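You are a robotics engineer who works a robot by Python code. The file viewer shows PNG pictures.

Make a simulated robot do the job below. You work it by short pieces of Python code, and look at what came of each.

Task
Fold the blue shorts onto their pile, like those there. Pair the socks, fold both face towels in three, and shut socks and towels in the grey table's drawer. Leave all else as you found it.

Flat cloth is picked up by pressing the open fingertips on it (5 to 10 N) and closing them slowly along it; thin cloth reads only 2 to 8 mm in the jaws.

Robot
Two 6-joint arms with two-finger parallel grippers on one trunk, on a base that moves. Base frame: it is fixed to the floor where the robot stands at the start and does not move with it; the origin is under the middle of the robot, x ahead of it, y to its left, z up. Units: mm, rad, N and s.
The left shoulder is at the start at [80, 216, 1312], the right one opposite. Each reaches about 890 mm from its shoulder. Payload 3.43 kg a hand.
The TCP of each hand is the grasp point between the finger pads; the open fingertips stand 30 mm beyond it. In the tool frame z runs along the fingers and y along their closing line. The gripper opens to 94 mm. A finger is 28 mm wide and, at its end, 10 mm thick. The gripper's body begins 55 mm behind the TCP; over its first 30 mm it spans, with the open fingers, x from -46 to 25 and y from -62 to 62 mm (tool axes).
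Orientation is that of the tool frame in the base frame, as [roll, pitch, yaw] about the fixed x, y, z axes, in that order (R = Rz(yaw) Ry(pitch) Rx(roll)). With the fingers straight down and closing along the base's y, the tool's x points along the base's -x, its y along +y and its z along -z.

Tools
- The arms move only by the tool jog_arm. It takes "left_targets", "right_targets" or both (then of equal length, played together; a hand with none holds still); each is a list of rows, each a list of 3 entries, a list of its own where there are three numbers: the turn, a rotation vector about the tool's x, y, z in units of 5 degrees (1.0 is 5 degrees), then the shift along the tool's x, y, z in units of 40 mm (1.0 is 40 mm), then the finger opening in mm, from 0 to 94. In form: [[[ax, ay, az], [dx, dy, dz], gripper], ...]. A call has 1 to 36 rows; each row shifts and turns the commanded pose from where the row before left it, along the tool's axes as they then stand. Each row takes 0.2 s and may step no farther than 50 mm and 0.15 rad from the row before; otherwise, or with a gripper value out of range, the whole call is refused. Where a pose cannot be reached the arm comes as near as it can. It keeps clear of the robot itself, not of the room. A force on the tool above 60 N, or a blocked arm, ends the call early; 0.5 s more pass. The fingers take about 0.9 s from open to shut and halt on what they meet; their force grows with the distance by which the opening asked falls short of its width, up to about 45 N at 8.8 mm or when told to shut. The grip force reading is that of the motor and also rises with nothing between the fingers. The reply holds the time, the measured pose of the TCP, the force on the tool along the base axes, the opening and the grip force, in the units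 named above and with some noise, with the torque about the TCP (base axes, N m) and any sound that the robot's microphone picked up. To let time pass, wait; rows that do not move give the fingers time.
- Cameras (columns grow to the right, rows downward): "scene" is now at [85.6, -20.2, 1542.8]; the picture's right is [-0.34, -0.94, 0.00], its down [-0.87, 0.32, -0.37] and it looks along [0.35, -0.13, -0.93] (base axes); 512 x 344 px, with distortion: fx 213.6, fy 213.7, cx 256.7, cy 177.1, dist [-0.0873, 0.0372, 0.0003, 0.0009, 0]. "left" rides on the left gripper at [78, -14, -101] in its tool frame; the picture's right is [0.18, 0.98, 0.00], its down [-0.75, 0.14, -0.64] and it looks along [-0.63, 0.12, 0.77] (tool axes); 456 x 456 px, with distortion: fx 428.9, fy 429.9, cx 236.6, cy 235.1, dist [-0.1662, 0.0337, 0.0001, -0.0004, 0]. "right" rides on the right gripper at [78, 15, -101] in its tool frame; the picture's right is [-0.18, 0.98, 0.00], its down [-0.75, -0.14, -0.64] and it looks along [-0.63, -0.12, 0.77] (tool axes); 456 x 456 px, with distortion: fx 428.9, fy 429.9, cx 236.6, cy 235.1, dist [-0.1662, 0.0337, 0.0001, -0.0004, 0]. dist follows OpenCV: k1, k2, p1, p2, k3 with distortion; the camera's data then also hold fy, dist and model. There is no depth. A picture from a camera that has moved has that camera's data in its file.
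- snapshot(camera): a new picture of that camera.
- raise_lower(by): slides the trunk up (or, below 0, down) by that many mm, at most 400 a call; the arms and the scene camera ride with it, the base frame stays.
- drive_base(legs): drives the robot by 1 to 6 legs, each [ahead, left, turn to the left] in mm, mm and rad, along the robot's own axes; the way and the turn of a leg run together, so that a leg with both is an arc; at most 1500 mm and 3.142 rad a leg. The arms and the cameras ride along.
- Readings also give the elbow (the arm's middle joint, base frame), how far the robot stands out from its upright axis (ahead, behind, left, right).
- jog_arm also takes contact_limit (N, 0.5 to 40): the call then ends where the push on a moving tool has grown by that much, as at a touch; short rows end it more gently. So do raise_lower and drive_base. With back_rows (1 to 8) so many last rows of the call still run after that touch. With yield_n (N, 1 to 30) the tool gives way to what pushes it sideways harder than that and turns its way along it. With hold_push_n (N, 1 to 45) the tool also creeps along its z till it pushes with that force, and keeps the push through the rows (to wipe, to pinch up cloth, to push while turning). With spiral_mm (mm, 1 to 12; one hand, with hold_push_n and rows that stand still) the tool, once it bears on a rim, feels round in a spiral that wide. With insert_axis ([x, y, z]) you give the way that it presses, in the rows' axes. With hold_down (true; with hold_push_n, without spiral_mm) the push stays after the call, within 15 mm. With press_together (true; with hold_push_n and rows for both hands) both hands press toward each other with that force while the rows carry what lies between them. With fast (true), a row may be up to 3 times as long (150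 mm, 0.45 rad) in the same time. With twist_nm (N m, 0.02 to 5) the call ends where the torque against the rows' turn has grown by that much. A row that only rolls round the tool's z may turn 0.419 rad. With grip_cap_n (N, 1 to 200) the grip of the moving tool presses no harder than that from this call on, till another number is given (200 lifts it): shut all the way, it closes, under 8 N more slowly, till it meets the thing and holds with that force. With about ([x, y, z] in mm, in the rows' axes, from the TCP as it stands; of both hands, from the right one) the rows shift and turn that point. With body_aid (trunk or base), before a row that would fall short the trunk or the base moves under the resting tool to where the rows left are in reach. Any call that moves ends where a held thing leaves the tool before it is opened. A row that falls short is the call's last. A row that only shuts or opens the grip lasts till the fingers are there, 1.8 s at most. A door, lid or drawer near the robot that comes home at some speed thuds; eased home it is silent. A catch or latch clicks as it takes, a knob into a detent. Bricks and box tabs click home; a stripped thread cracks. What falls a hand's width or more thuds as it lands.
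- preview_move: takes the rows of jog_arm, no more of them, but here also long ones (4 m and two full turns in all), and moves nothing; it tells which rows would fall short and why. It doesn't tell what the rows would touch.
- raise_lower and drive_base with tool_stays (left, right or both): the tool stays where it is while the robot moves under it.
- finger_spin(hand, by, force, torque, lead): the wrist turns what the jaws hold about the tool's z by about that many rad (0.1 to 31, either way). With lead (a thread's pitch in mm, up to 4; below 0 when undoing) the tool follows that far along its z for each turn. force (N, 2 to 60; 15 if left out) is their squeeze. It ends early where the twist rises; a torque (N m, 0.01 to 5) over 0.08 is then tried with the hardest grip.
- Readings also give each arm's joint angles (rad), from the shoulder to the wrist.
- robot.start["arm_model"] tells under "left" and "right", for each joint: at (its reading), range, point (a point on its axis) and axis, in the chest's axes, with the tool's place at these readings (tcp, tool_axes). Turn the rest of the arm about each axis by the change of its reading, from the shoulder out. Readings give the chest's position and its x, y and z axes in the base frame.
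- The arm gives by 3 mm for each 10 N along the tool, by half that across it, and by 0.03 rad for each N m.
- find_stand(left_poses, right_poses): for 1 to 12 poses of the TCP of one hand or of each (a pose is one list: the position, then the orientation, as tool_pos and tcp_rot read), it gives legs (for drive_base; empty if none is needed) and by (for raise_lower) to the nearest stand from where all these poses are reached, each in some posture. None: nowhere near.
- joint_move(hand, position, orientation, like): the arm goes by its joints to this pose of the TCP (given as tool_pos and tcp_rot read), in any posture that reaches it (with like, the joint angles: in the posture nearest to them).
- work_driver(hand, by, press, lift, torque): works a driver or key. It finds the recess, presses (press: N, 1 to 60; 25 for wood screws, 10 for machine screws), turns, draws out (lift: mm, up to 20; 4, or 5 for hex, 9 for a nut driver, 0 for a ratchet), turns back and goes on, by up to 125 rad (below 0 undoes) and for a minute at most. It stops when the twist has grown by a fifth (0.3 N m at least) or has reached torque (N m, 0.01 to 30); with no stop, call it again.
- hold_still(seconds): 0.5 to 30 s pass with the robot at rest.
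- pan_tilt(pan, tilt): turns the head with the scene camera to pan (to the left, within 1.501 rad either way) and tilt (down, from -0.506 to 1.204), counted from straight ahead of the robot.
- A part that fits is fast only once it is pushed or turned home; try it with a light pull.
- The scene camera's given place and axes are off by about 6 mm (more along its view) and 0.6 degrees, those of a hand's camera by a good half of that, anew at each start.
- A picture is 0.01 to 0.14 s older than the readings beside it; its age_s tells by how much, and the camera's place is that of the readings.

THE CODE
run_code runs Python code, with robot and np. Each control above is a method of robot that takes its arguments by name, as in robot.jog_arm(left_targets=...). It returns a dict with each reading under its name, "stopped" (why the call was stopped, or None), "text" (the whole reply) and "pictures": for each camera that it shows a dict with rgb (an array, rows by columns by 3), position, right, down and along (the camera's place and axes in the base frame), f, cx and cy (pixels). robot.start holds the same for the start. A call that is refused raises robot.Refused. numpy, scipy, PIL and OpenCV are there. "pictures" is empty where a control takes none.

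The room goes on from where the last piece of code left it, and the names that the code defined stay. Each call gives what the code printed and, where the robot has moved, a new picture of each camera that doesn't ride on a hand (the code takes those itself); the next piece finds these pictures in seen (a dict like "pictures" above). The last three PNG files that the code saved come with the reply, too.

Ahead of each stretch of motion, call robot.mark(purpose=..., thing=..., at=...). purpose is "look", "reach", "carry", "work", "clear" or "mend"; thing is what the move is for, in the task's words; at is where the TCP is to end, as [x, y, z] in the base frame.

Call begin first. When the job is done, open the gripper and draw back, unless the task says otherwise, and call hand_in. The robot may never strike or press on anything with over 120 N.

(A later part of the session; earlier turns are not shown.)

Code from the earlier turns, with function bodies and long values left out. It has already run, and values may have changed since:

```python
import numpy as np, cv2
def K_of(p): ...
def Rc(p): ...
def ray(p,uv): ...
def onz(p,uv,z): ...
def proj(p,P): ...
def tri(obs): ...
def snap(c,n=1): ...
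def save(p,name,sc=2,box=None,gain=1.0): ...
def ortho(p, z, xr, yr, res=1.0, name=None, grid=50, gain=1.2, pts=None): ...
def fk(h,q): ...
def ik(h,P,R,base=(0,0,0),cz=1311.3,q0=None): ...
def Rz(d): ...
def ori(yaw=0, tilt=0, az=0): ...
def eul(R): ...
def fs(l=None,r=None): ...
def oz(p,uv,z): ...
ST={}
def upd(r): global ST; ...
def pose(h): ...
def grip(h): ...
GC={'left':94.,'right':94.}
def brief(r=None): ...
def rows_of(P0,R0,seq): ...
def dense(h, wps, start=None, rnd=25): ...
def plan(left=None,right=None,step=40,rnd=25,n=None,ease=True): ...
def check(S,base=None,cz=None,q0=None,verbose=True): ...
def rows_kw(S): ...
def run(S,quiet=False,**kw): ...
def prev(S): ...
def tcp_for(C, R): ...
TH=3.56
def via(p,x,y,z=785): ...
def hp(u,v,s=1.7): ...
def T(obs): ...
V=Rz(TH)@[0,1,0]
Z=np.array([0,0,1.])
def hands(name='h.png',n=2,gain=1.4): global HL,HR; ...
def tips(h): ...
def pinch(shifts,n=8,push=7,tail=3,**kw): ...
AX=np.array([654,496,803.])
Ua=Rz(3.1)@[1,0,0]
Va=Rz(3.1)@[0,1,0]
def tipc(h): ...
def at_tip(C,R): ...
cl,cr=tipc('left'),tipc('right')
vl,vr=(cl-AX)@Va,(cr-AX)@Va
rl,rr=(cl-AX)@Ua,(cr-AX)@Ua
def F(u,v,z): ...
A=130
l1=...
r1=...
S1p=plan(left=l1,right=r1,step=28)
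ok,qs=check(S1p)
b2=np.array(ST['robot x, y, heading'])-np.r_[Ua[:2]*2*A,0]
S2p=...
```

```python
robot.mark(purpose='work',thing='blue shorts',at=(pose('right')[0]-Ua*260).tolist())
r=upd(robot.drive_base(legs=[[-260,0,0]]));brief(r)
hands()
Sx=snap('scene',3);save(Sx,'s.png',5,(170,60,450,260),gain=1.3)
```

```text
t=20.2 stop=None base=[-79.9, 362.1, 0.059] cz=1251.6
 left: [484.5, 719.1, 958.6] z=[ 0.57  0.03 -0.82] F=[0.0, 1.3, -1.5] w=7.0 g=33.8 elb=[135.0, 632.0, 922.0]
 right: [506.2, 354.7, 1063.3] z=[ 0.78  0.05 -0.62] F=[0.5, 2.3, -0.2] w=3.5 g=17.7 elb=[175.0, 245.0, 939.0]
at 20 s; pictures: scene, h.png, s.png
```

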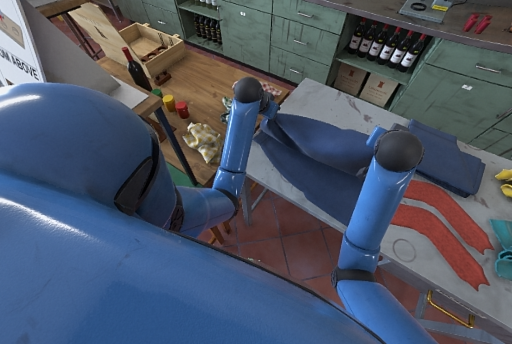

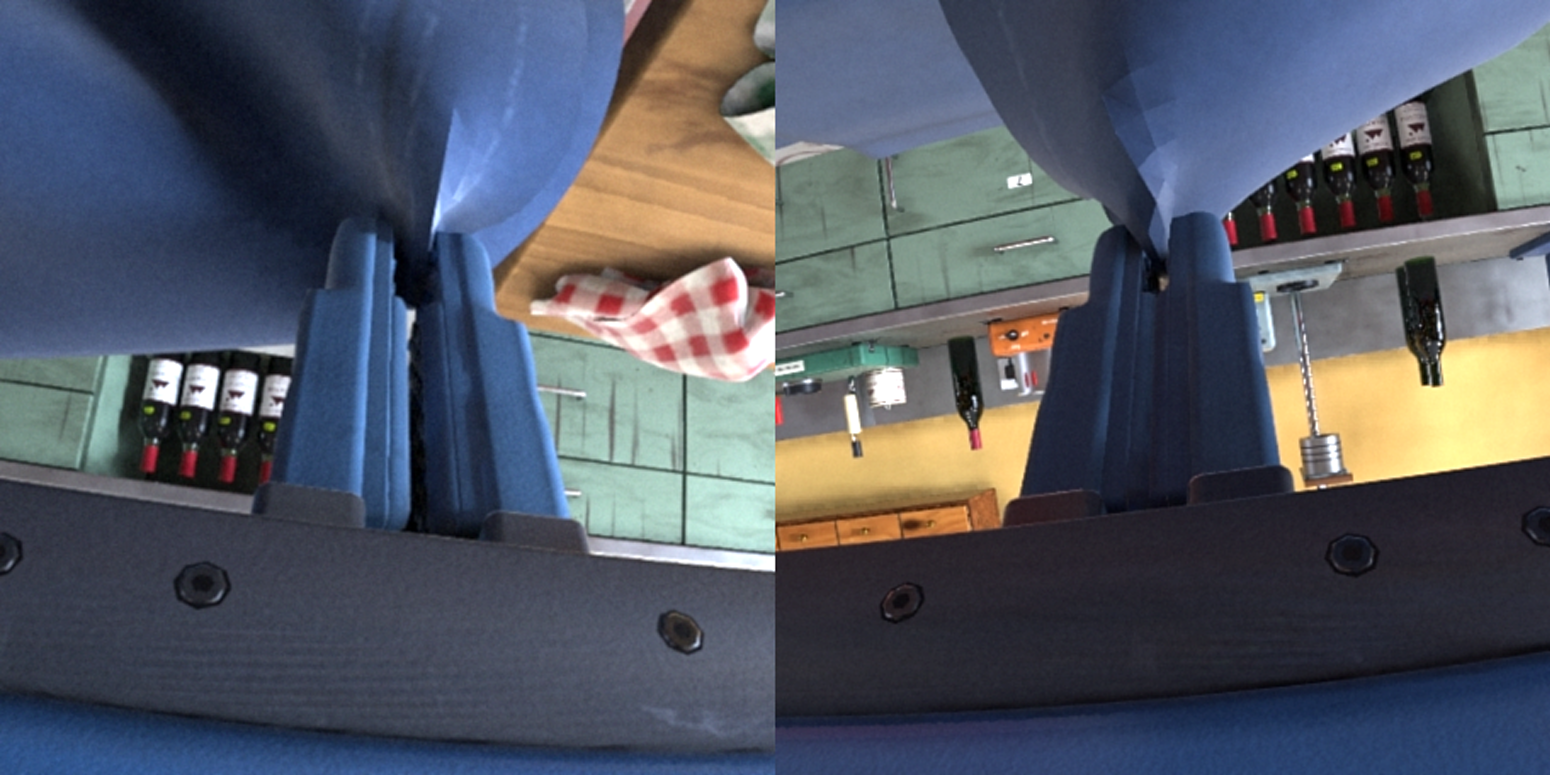

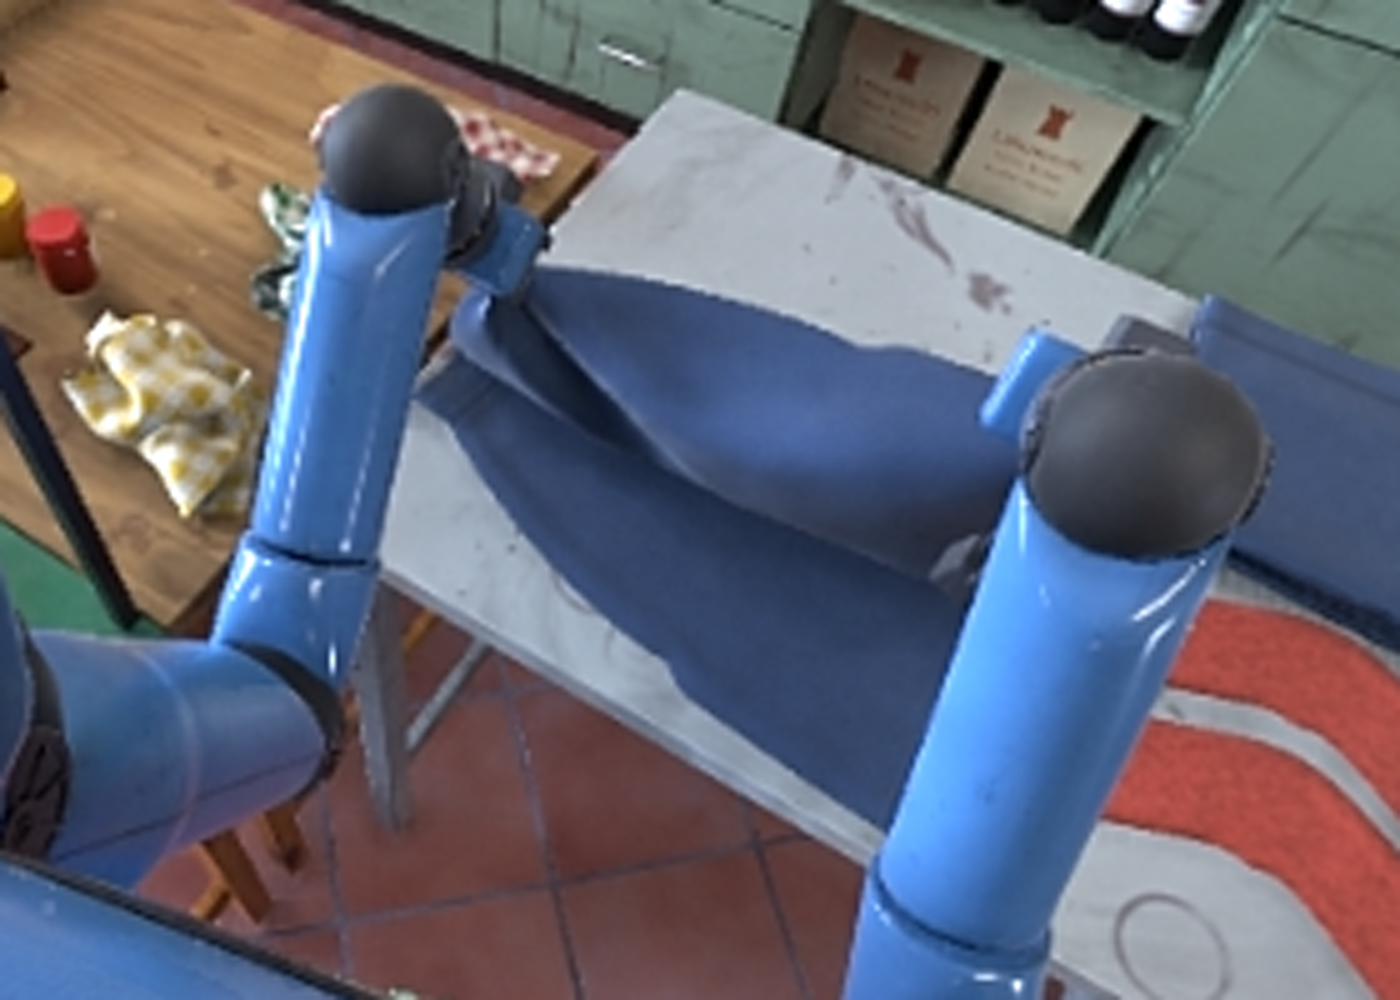

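```python
def W(c,t,g=None,yaw=None,az=None):
    R=ori(TH if yaw is None else yaw,t,TH if az is None else az);return (at_tip(c,R),R,g)
S=plan(left=[W(F(-160,vl+2,75),72)],right=[W(F(-205,vr-1,195),75),W(F(-268,vr-1,135),88)],step=28)
ok,_=check(S);prev(S)
if ok:
    robot.mark(purpose='work',thing='blue shorts',at=S['right'][-1][0].tolist())
    run(S)
    hands()
    Sx=snap('scene',3);save(Sx,'s.png',5,(170,60,450,260),gain=1.3)
    _=ortho(Sx,803,(250,1050),(100,900),0.8,'o.png',gain=1.4)
```

```text
left n 10 maxerr 0.0 @ 8 low elbow [-17. 580. 888.] maxdq 0.12 qend [ 0.4  -0.13  0.    2.02  0.58 -0.74 -0.58]
right n 10 maxerr 0.0 @ 4 low elbow [ 18. 156. 888.] maxdq 0.19 qend [-0.83 -0.33  0.    2.17 -1.29 -0.88  1.18]
every row is in reach
t=22.9 stop=None base=[-79.7, 362.1, 0.059] cz=1251.6
 left: [452.3, 726.8, 887.4] z=[ 0.95  0.05 -0.31] F=[-1.1, -0.7, 2.2] w=6.7 g=33.3 elb=[-23.0, 576.0, 888.0]
 right: [363.7, 346.3, 939.1] z=[ 1.    0.06 -0.03] F=[2.0, 3.3, 1.1] w=3.5 g=18.0 elb=[-38.0, 87.0, 897.0] left joints allow a turn about the tool's z of: [2.443, -3.491] right joints allow a turn about the tool's z of: [1.745, -4.189]
at 23 s; pictures: scene, h.png, s.png, o.png
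```

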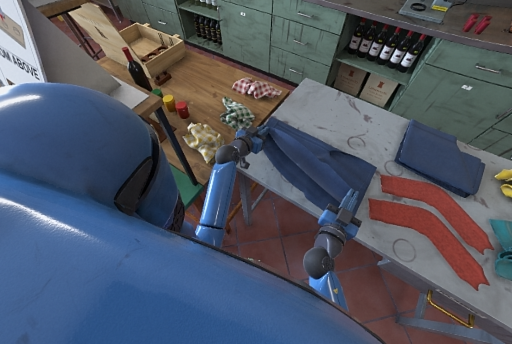

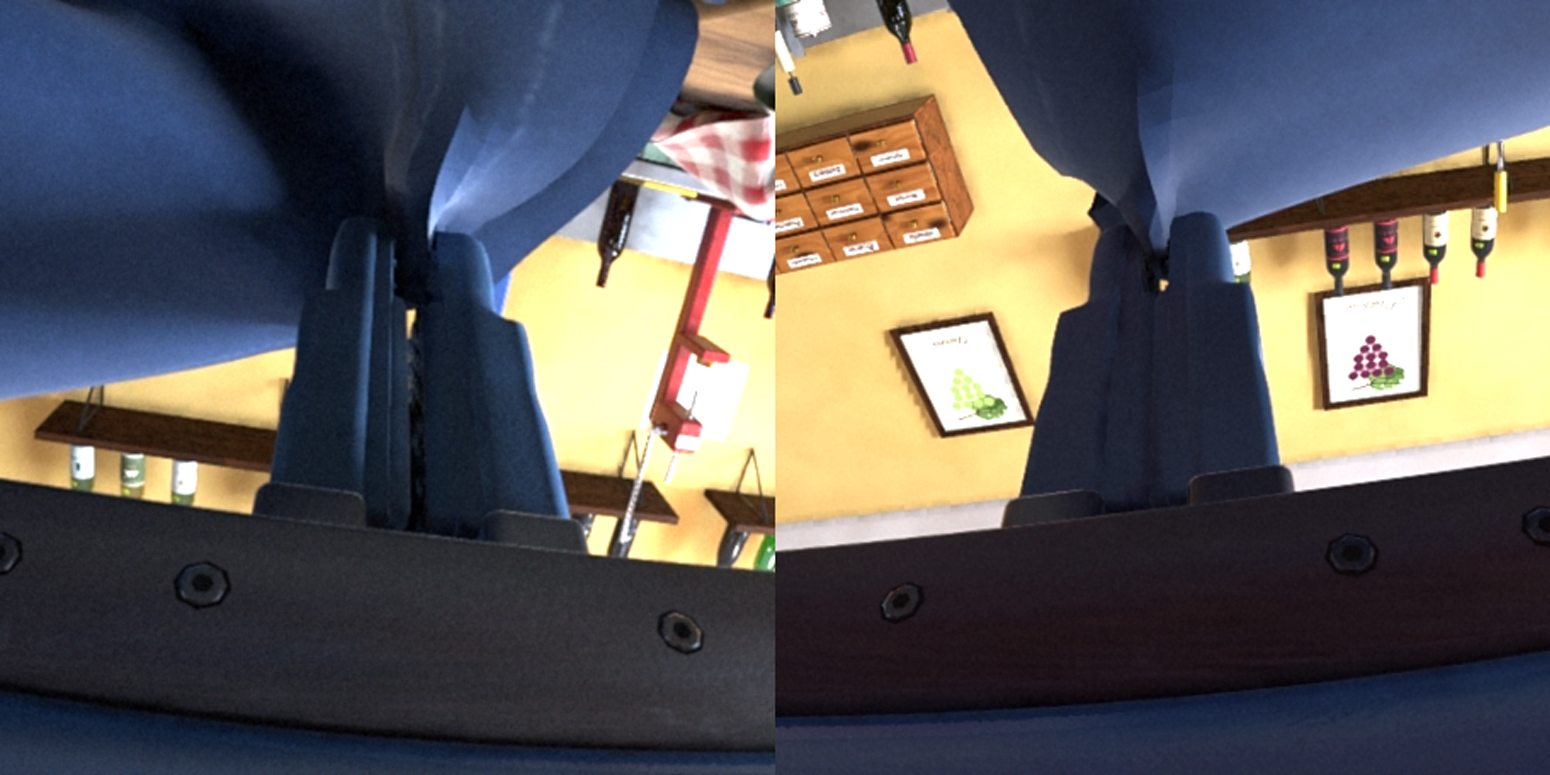

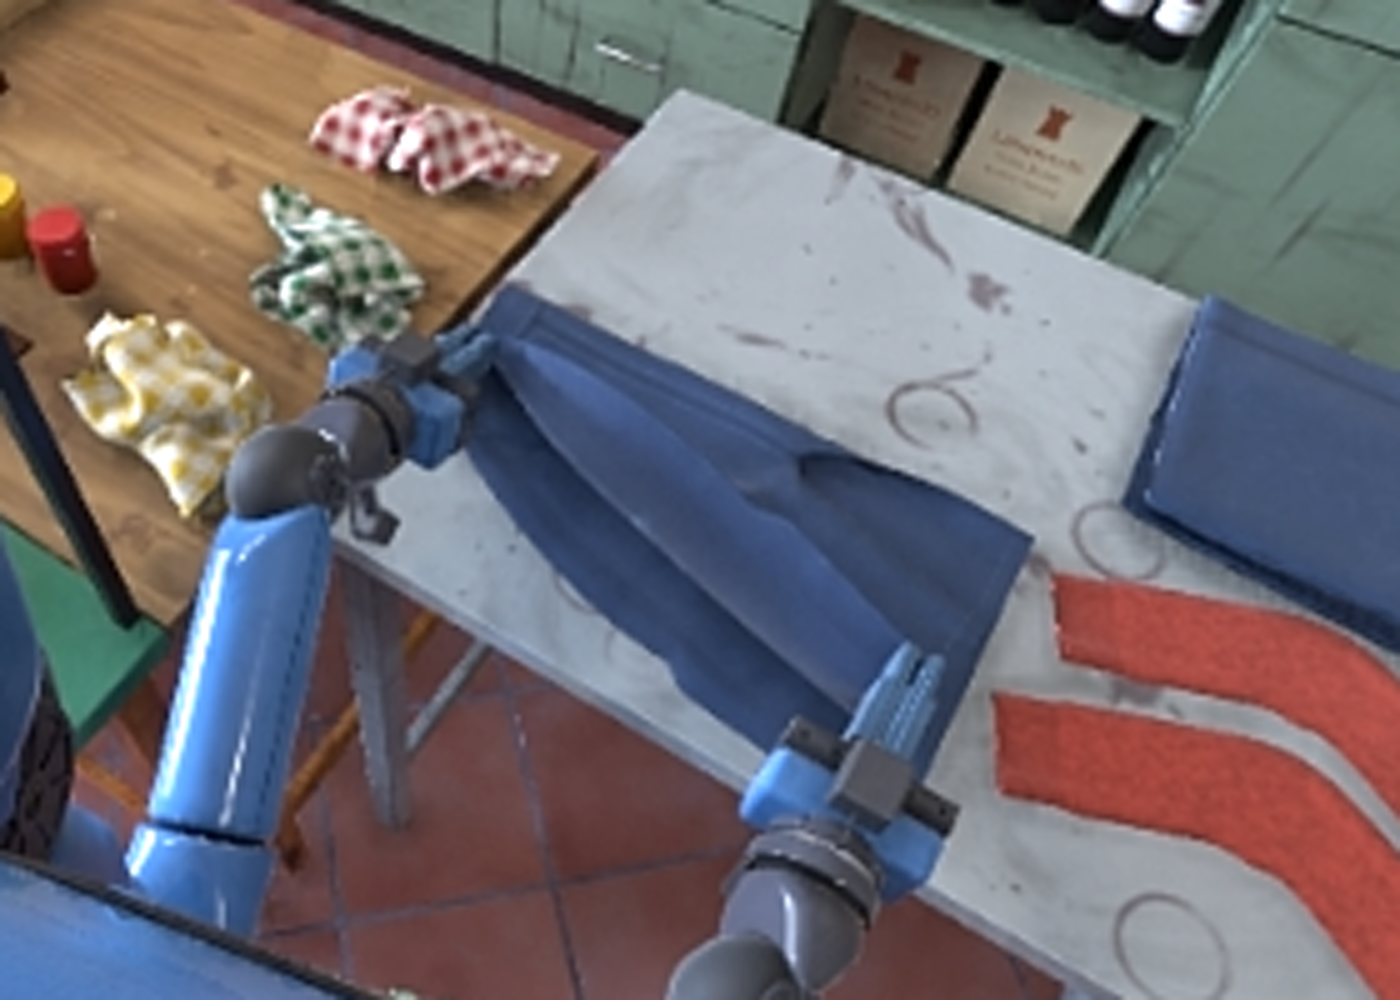

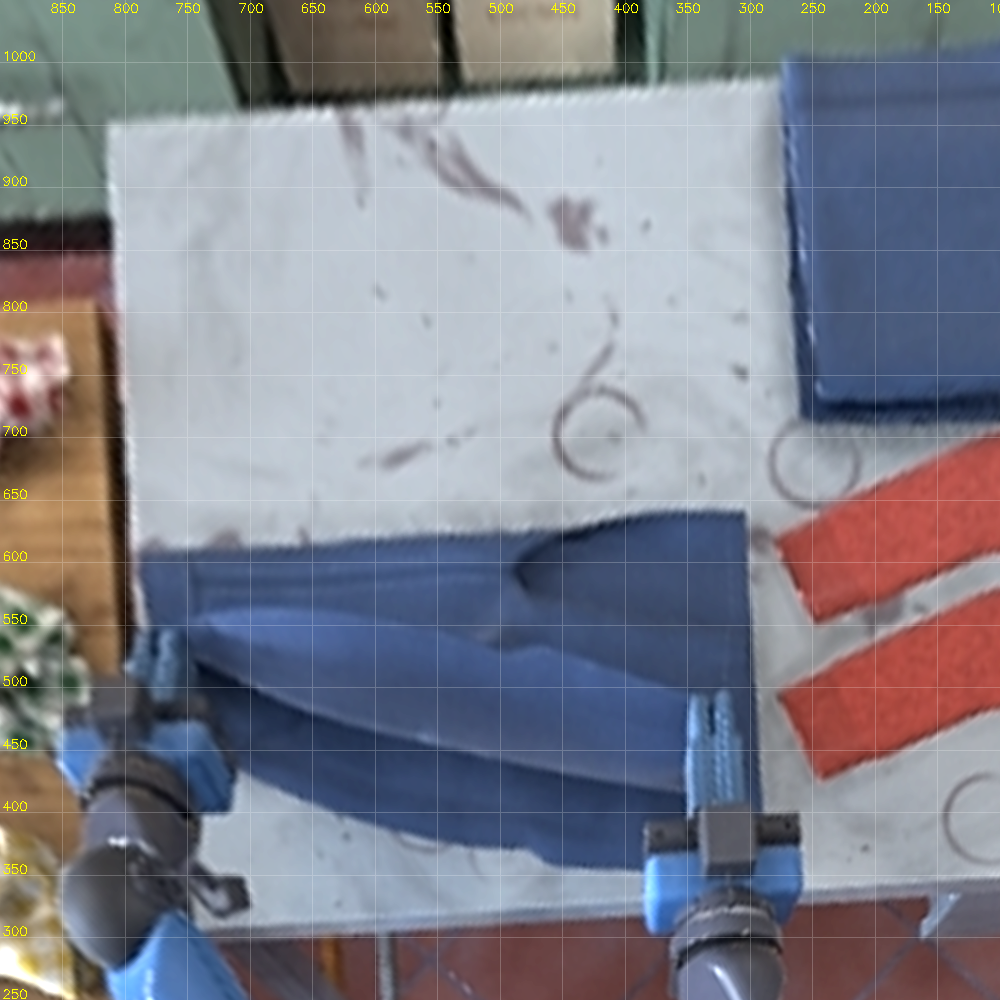

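```python
def look(box=(170,60,450,260),sc=5,xr=(250,1050),yr=(100,900),res=0.8,z=803,n=4,gain=1.4,pts=None):
    global Sx
    Sx=snap('scene',n)
    if box: save(Sx,'s.png',sc,box,gain=gain)
    ortho(Sx,z,xr,yr,res,'o.png',gain=gain,pts=pts)
S=plan(left=[W(F(-108,vl+2,92),75)],right=[W(F(-225,vr,155),90)],step=18)
ok,_=check(S)
if ok:
    robot.mark(purpose='work',thing='blue shorts',at=S['right'][-1][0].tolist())
    run(S);look()
```

```text
left n 4 maxerr 0.0 @ 2 low elbow [-16. 581. 887.] maxdq 0.04 qend [ 0.34 -0.01  0.    1.9   0.54 -0.68 -0.53]
right n 4 maxerr 0.0 @ 0 low elbow [-22. 118. 891.] maxdq 0.04 qend [-0.71 -0.23  0.    2.13 -1.21 -0.77  1.09]
t=24.2 stop=None base=[-79.7, 362.2, 0.059] cz=1251.6
 left: [504.6, 730.6, 903.5] z=[ 0.96  0.07 -0.26] F=[-0.7, 0.1, -1.0] w=6.7 g=33.0 elb=[19.0, 595.0, 889.0]
 right: [407.4, 348.6, 957.5] z=[ 1.    0.06 -0.  ] F=[1.0, 1.7, 1.1] w=3.5 g=17.6 elb=[-21.0, 117.0, 891.0] left joints allow a turn about the tool's z of: [2.443, -3.491] right joints allow a turn about the tool's z of: [1.92, -4.014]
at 25 s; pictures: scene, s.png, o.png
```

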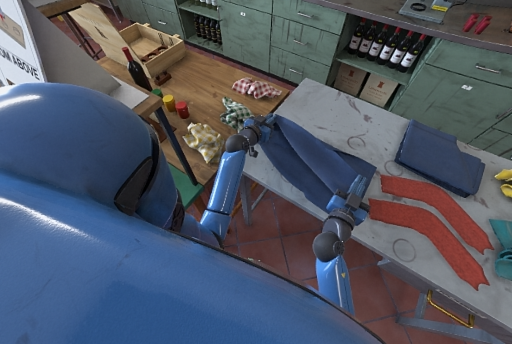

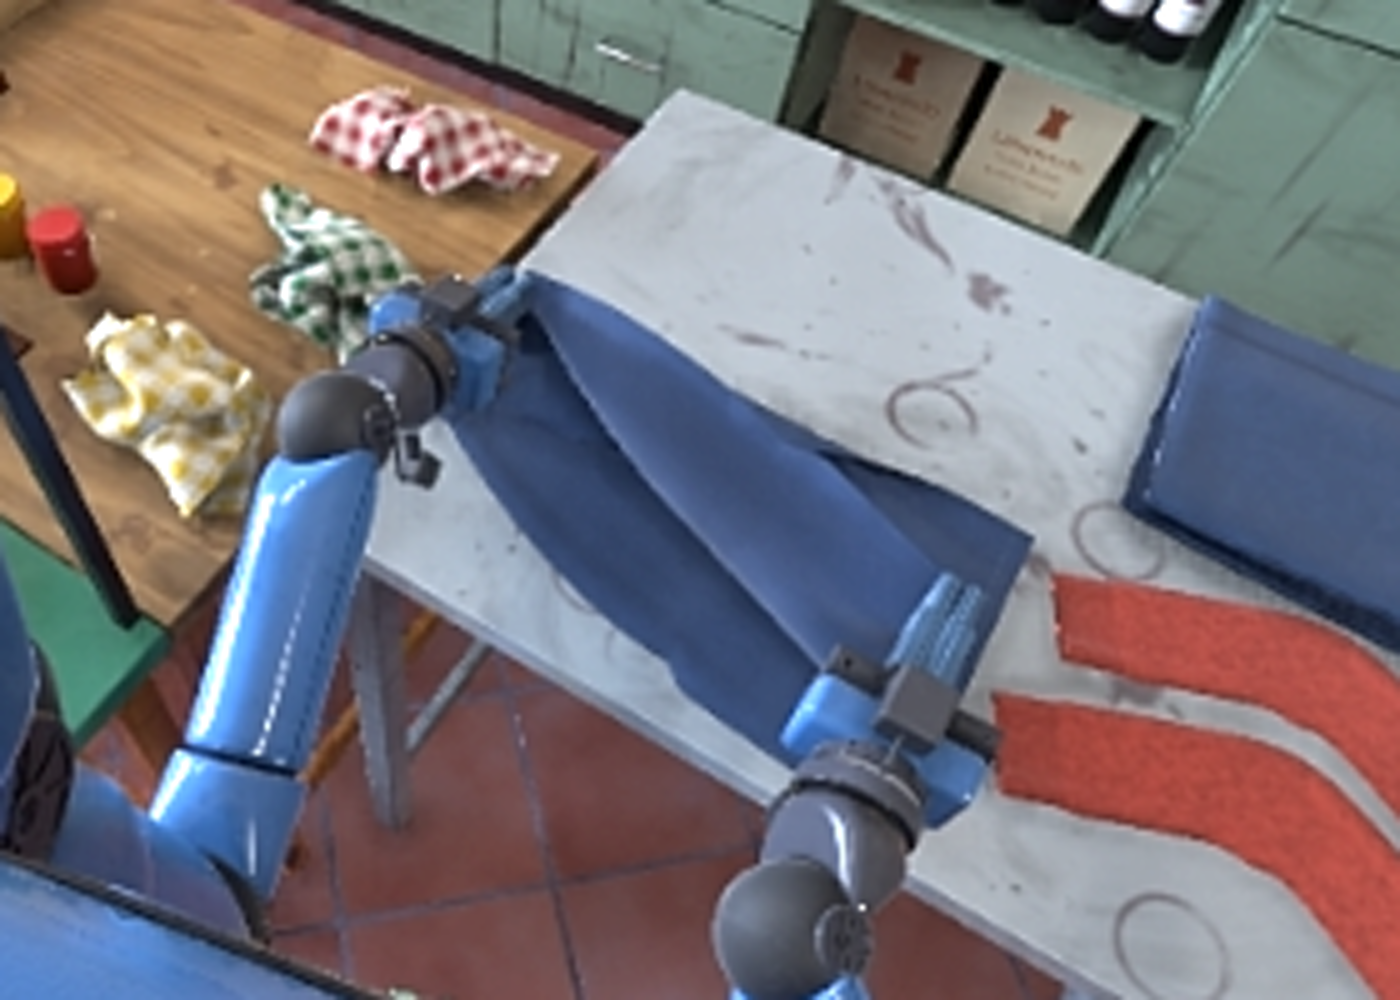

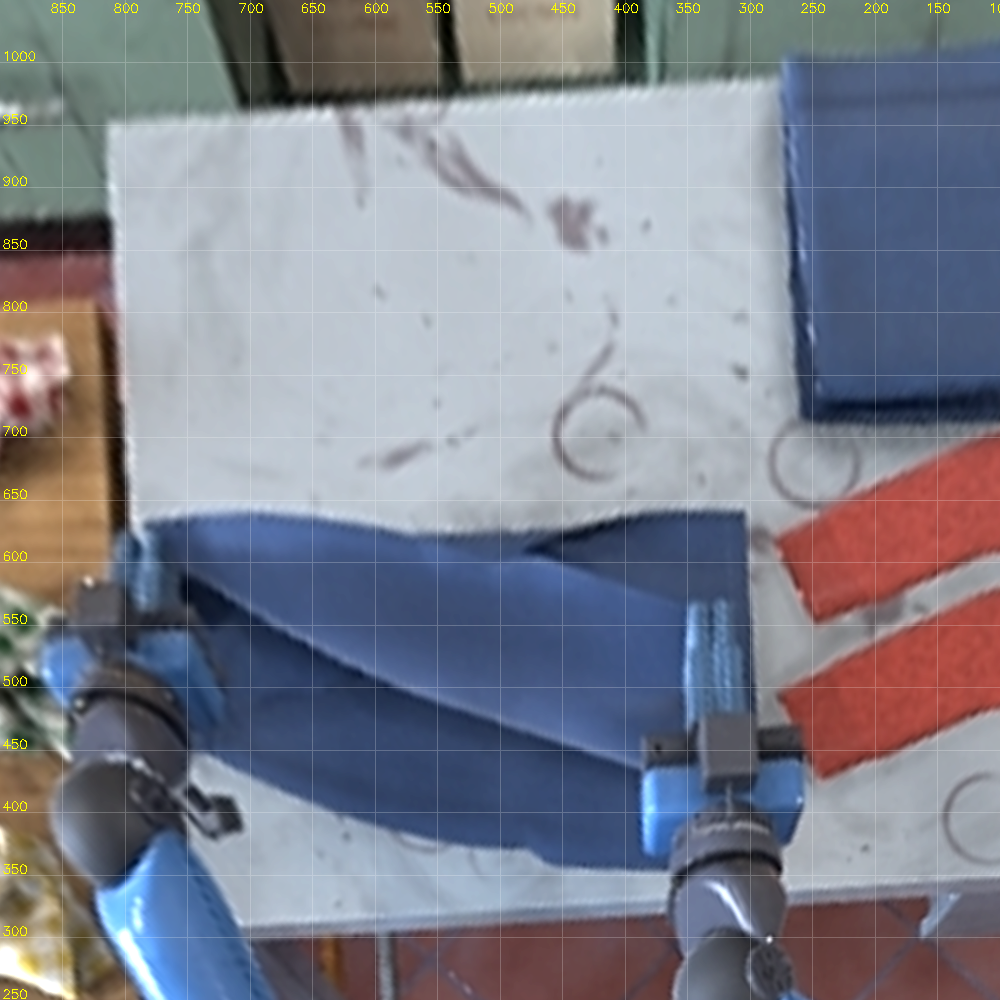

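```python
S=plan(left=[W(F(-60,vl+1,150),78),W(F(2,vl+1,188),80)],right=[W(F(-100,vr,255),88),W(F(0,vr,306),88)],step=35)
ok,_=check(S)
if ok:
    robot.mark(purpose='mend',thing='blue shorts',at=S['right'][-1][0].tolist())
    run(S);look()
```

```text
left n 10 maxerr 0.0 @ 4 low elbow [ 25. 598. 890.] maxdq 0.04 qend [ 0.26  0.32  0.    1.73  0.4  -0.7  -0.36]
right n 10 maxerr 0.0 @ 1 low elbow [  5. 145. 888.] maxdq 0.13 qend [-0.38  0.45  0.    1.82 -0.54 -0.81  0.41]
t=27.6 stop=None base=[-79.7, 362.1, 0.059] cz=1251.6
 left: [613.3, 736.0, 995.7] z=[ 0.98  0.06 -0.17] F=[-0.4, -0.2, 0.1] w=6.7 g=32.3 elb=[128.0, 629.0, 919.0]
 right: [630.5, 361.1, 1111.2] z=[ 1.    0.06 -0.03] F=[1.3, 1.3, 1.0] w=3.5 g=17.7 elb=[185.0, 234.0, 941.0] left joints allow a turn about the tool's z of: [2.618, -3.316] right joints allow a turn about the tool's z of: [2.618, -3.316]
at 28 s; pictures: scene, s.png, o.png
```

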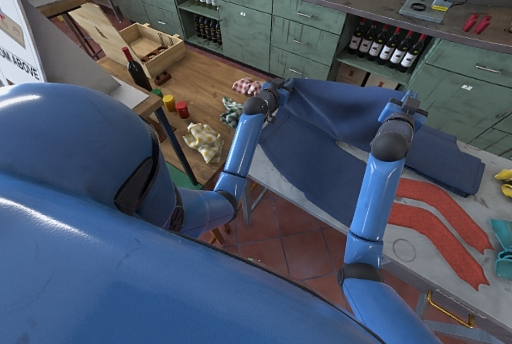

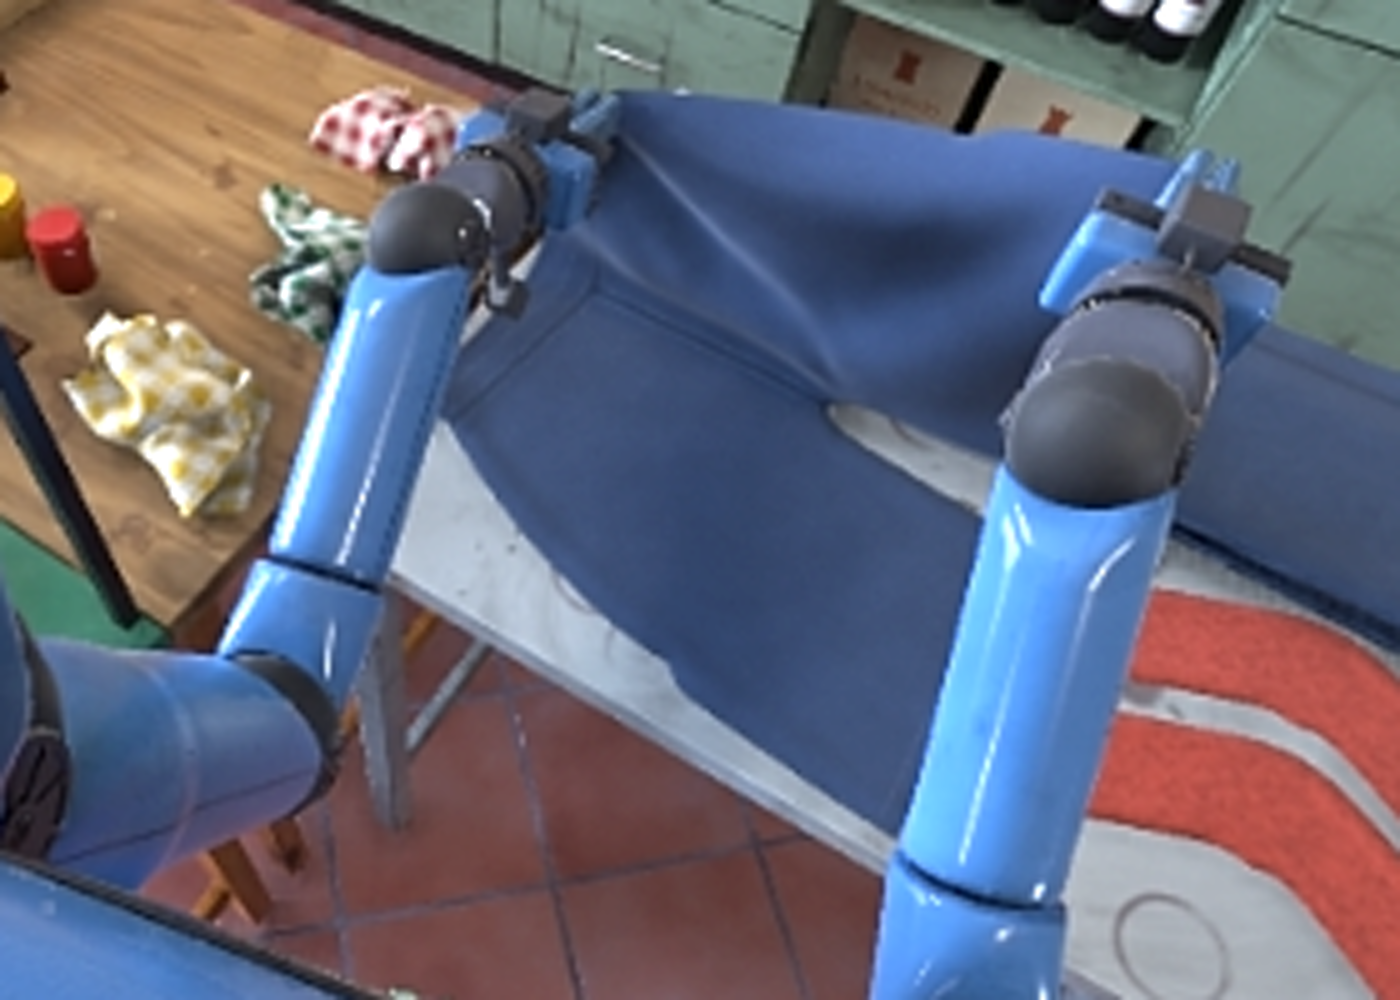

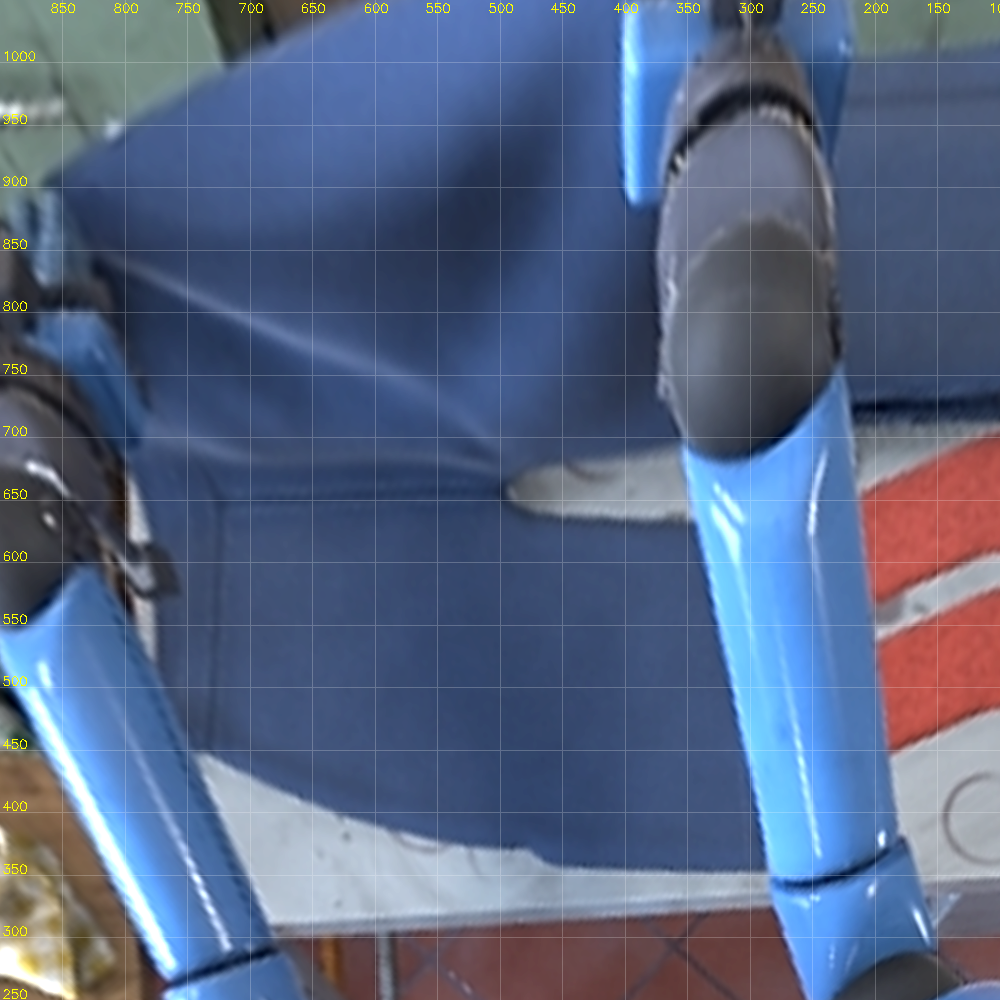

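```python
S=plan(left=[W(F(-32,vl+3,160),78),W(F(-80,vl+5,110),75),W(F(-130,vl+3,60),70)],right=[W(F(-52,vr-2,268),88),W(F(-145,vr-4,175),88),W(F(-240,vr-2,80),88)],step=30)
ok,_=check(S)
if ok:
    robot.mark(purpose='work',thing='blue shorts',at=S['right'][-1][0].tolist())
    run(S);look()
```

```text
left n 13 maxerr 0.0 @ 2 low elbow [  3. 589. 888.] maxdq 0.03 qend [ 0.36 -0.05  0.    1.91  0.52 -0.73 -0.53]
right n 13 maxerr 0.0 @ 7 low elbow [  7. 148. 888.] maxdq 0.12 qend [-0.75 -0.29  0.    1.97 -1.4  -0.76  1.38]
t=31.4 stop=None base=[-79.7, 362.1, 0.059] cz=1251.6
 left: [483.1, 729.6, 873.2] z=[ 0.94  0.06 -0.34] F=[-1.4, -1.0, 0.9] w=6.7 g=32.8 elb=[3.0, 587.9, 888.0]
 right: [390.7, 347.0, 884.7] z=[ 1.    0.06 -0.03] F=[3.3, 0.2, 2.4] w=3.5 g=17.7 elb=[-33.0, 102.0, 894.0] left joints allow a turn about the tool's z of: [2.443, -3.491] right joints allow a turn about the tool's z of: [1.571, -4.363]
at 32 s; pictures: scene, s.png, o.png
```

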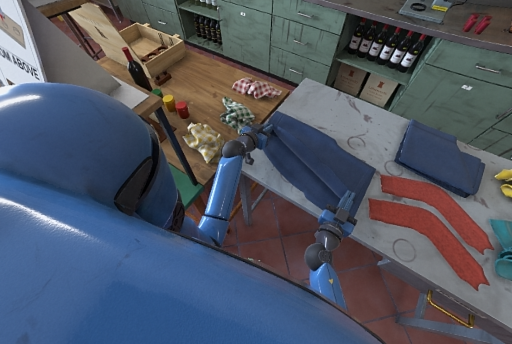

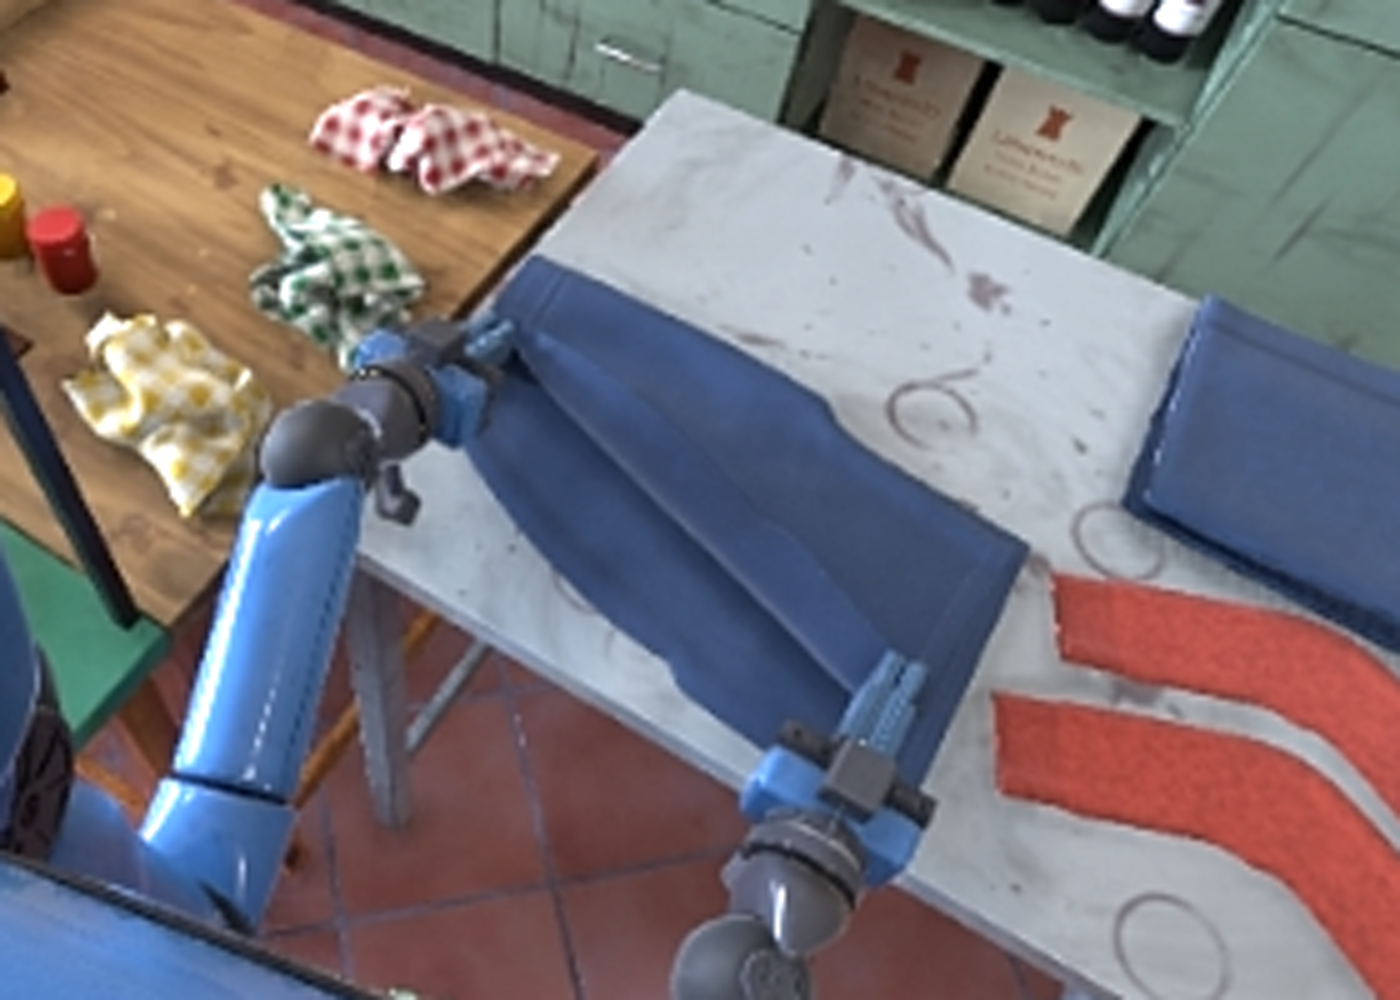

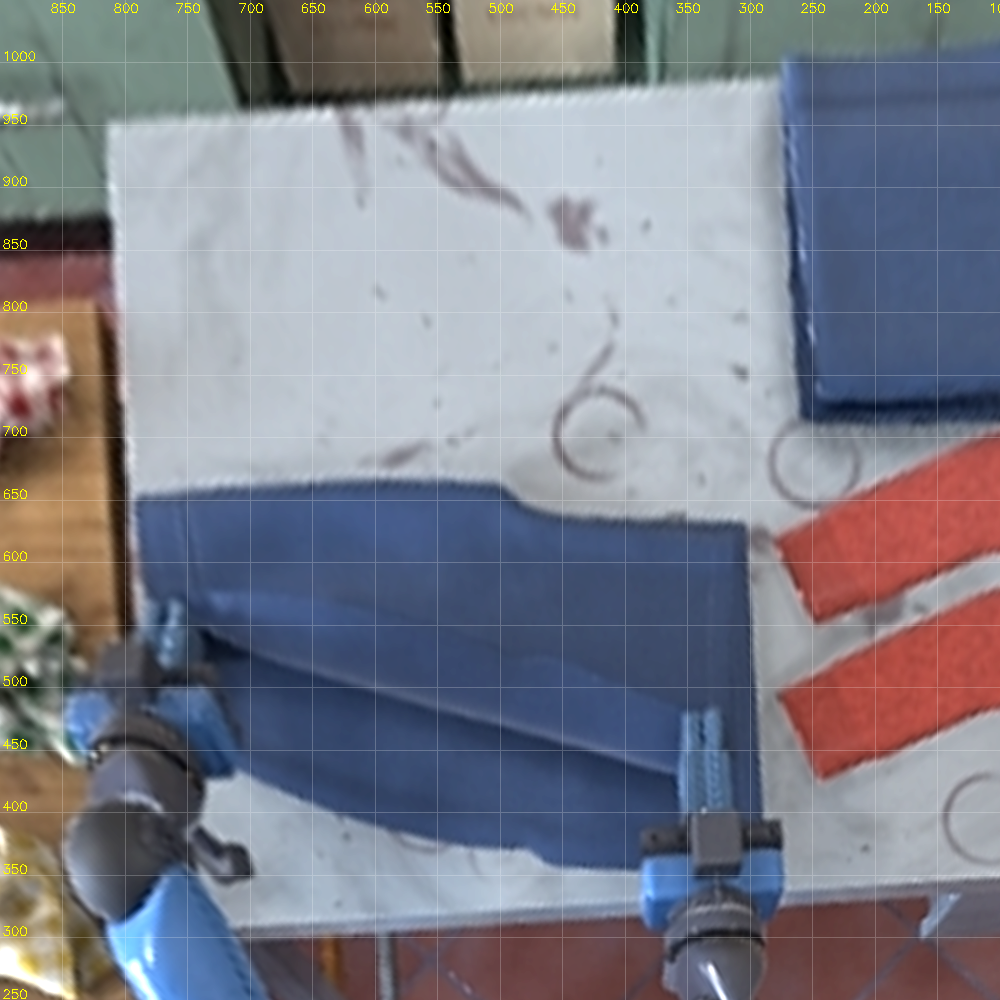

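```python
S=plan(left=[W(F(-182,vl+2,28),60)],right=[W(F(-308,vr,20),84)],step=22)
ok,_=check(S)
if ok:
    robot.mark(purpose='work',thing='blue shorts',at=S['right'][-1][0].tolist())
    run(S);look()
```

```text
left n 5 maxerr 0.0 @ 3 low elbow [-15. 581. 887.] maxdq 0.05 qend [ 0.4  -0.14  0.    2.02  0.44 -0.92 -0.49]
right n 5 maxerr 0.0 @ 2 low elbow [-37.  97. 895.] maxdq 0.06 qend [-0.97 -0.39  0.    1.91 -1.48 -0.97  1.57]
t=33.6 stop=None base=[-79.7, 362.2, 0.059] cz=1251.6
 left: [432.9, 726.5, 846.4] z=[ 0.87  0.05 -0.5 ] F=[-0.8, -1.7, -1.0] w=6.6 g=31.2 elb=[-25.0, 575.0, 888.0]
 right: [324.2, 344.5, 827.1] z=[ 0.99  0.07 -0.1 ] F=[3.9, 3.7, 3.2] w=3.4 g=17.3 elb=[-41.0, 60.0, 903.0] left joints allow a turn about the tool's z of: [2.443, -3.491] right joints allow a turn about the tool's z of: [1.396, -4.538]
at 34 s; pictures: scene, s.png, o.png
```

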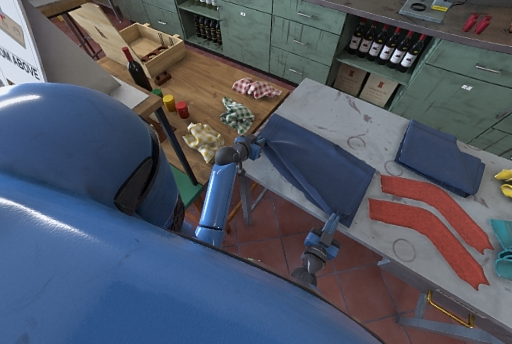

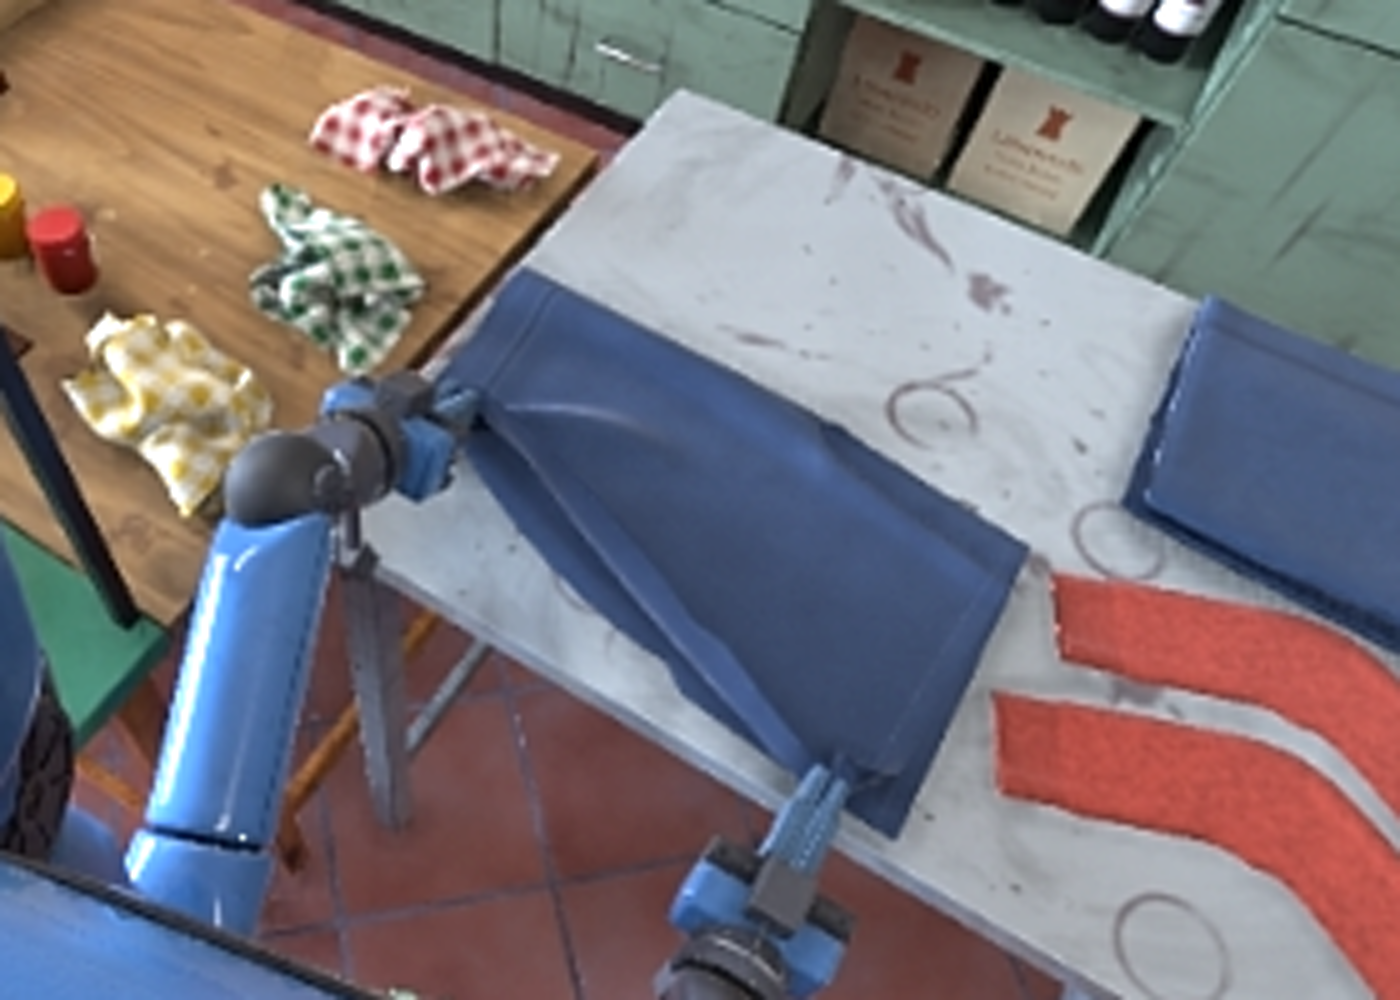

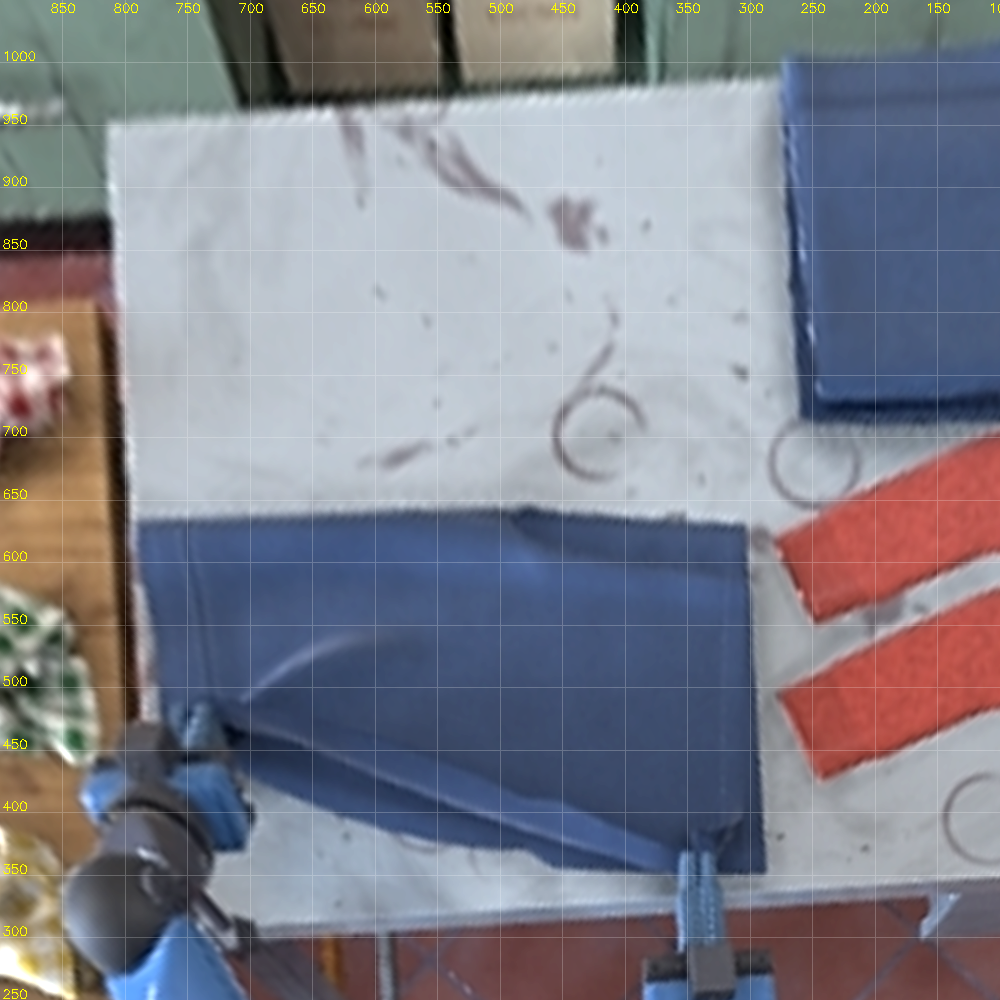

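```python
S=plan(left=[W(F(-140,vl+3,65),70),W(F(-70,vl+3,135),76),W(F(0,vl+1,187),80)],right=[W(F(-250,vr-1,85),88),W(F(-120,vr-2,215),88),W(F(-2,vr,305),88)],step=42)
ok,_=check(S)
if ok:
    robot.mark(purpose='mend',thing='blue shorts',at=S['right'][-1][0].tolist())
    run(S)
    S=plan(left=[W(F(-32,vl+3,160),78),W(F(-80,vl+5,110),75),W(F(-130,vl+3,60),70),W(F(-148,vl+3,38),64)],right=[W(F(-52,vr-2,268),88),W(F(-145,vr-4,175),88),W(F(-240,vr-2,80),88),W(F(-266,vr-1,40),88)],step=30)
    ok,_=check(S)
    robot.mark(purpose='work',thing='blue shorts',at=S['right'][-1][0].tolist())
    if ok: run(S)
    look()
```

```text
left n 12 maxerr 0.0 @ 2 low elbow [-13. 582. 887.] maxdq 0.06 qend [ 0.26  0.31  0.    1.74  0.4  -0.7  -0.36]
right n 12 maxerr 0.0 @ 9 low elbow [ 20. 157. 888.] maxdq 0.16 qend [-0.39  0.45  0.    1.82 -0.54 -0.81  0.41]
t=37.2 stop=None base=[-79.7, 362.1, 0.059] cz=1251.5
 left: [612.6, 735.7, 994.3] z=[ 0.98  0.06 -0.18] F=[2.7, -0.2, -1.5] w=6.4 g=31.5 elb=[127.0, 628.0, 918.0]
 right: [631.1, 360.7, 1106.0] z=[ 1.    0.06 -0.05] F=[1.1, 3.0, 2.2] w=3.4 g=17.8 elb=[185.0, 233.0, 941.0] left joints allow a turn about the tool's z of: [2.618, -3.316] right joints allow a turn about the tool's z of: [2.618, -3.316]
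left n 15 maxerr 0.0 @ 9 low elbow [ -4. 586. 888.] maxdq 0.04 qend [ 0.37 -0.07  0.    1.94  0.46 -0.83 -0.49]
right n 15 maxerr 0.0 @ 6 low elbow [  9. 149. 887.] maxdq 0.11 qend [-0.83 -0.33  0.    1.87 -1.55 -0.82  1.58]
t=40.8 stop=None base=[-79.7, 362.1, 0.059] cz=1251.6
 left: [465.7, 729.6, 853.5] z=[ 0.9   0.06 -0.44] F=[1.3, 0.3, 1.5] w=6.4 g=31.3 elb=[-4.0, 585.0, 888.0]
 right: [366.6, 347.4, 843.8] z=[ 1.    0.06 -0.03] F=[3.1, 2.1, 2.1] w=3.4 g=17.0 elb=[-37.0, 89.0, 896.0] left joints allow a turn about the tool's z of: [2.443, -3.491] right joints allow a turn about the tool's z of: [1.396, -4.538]
at 41 s; pictures: scene, s.png, o.png
```

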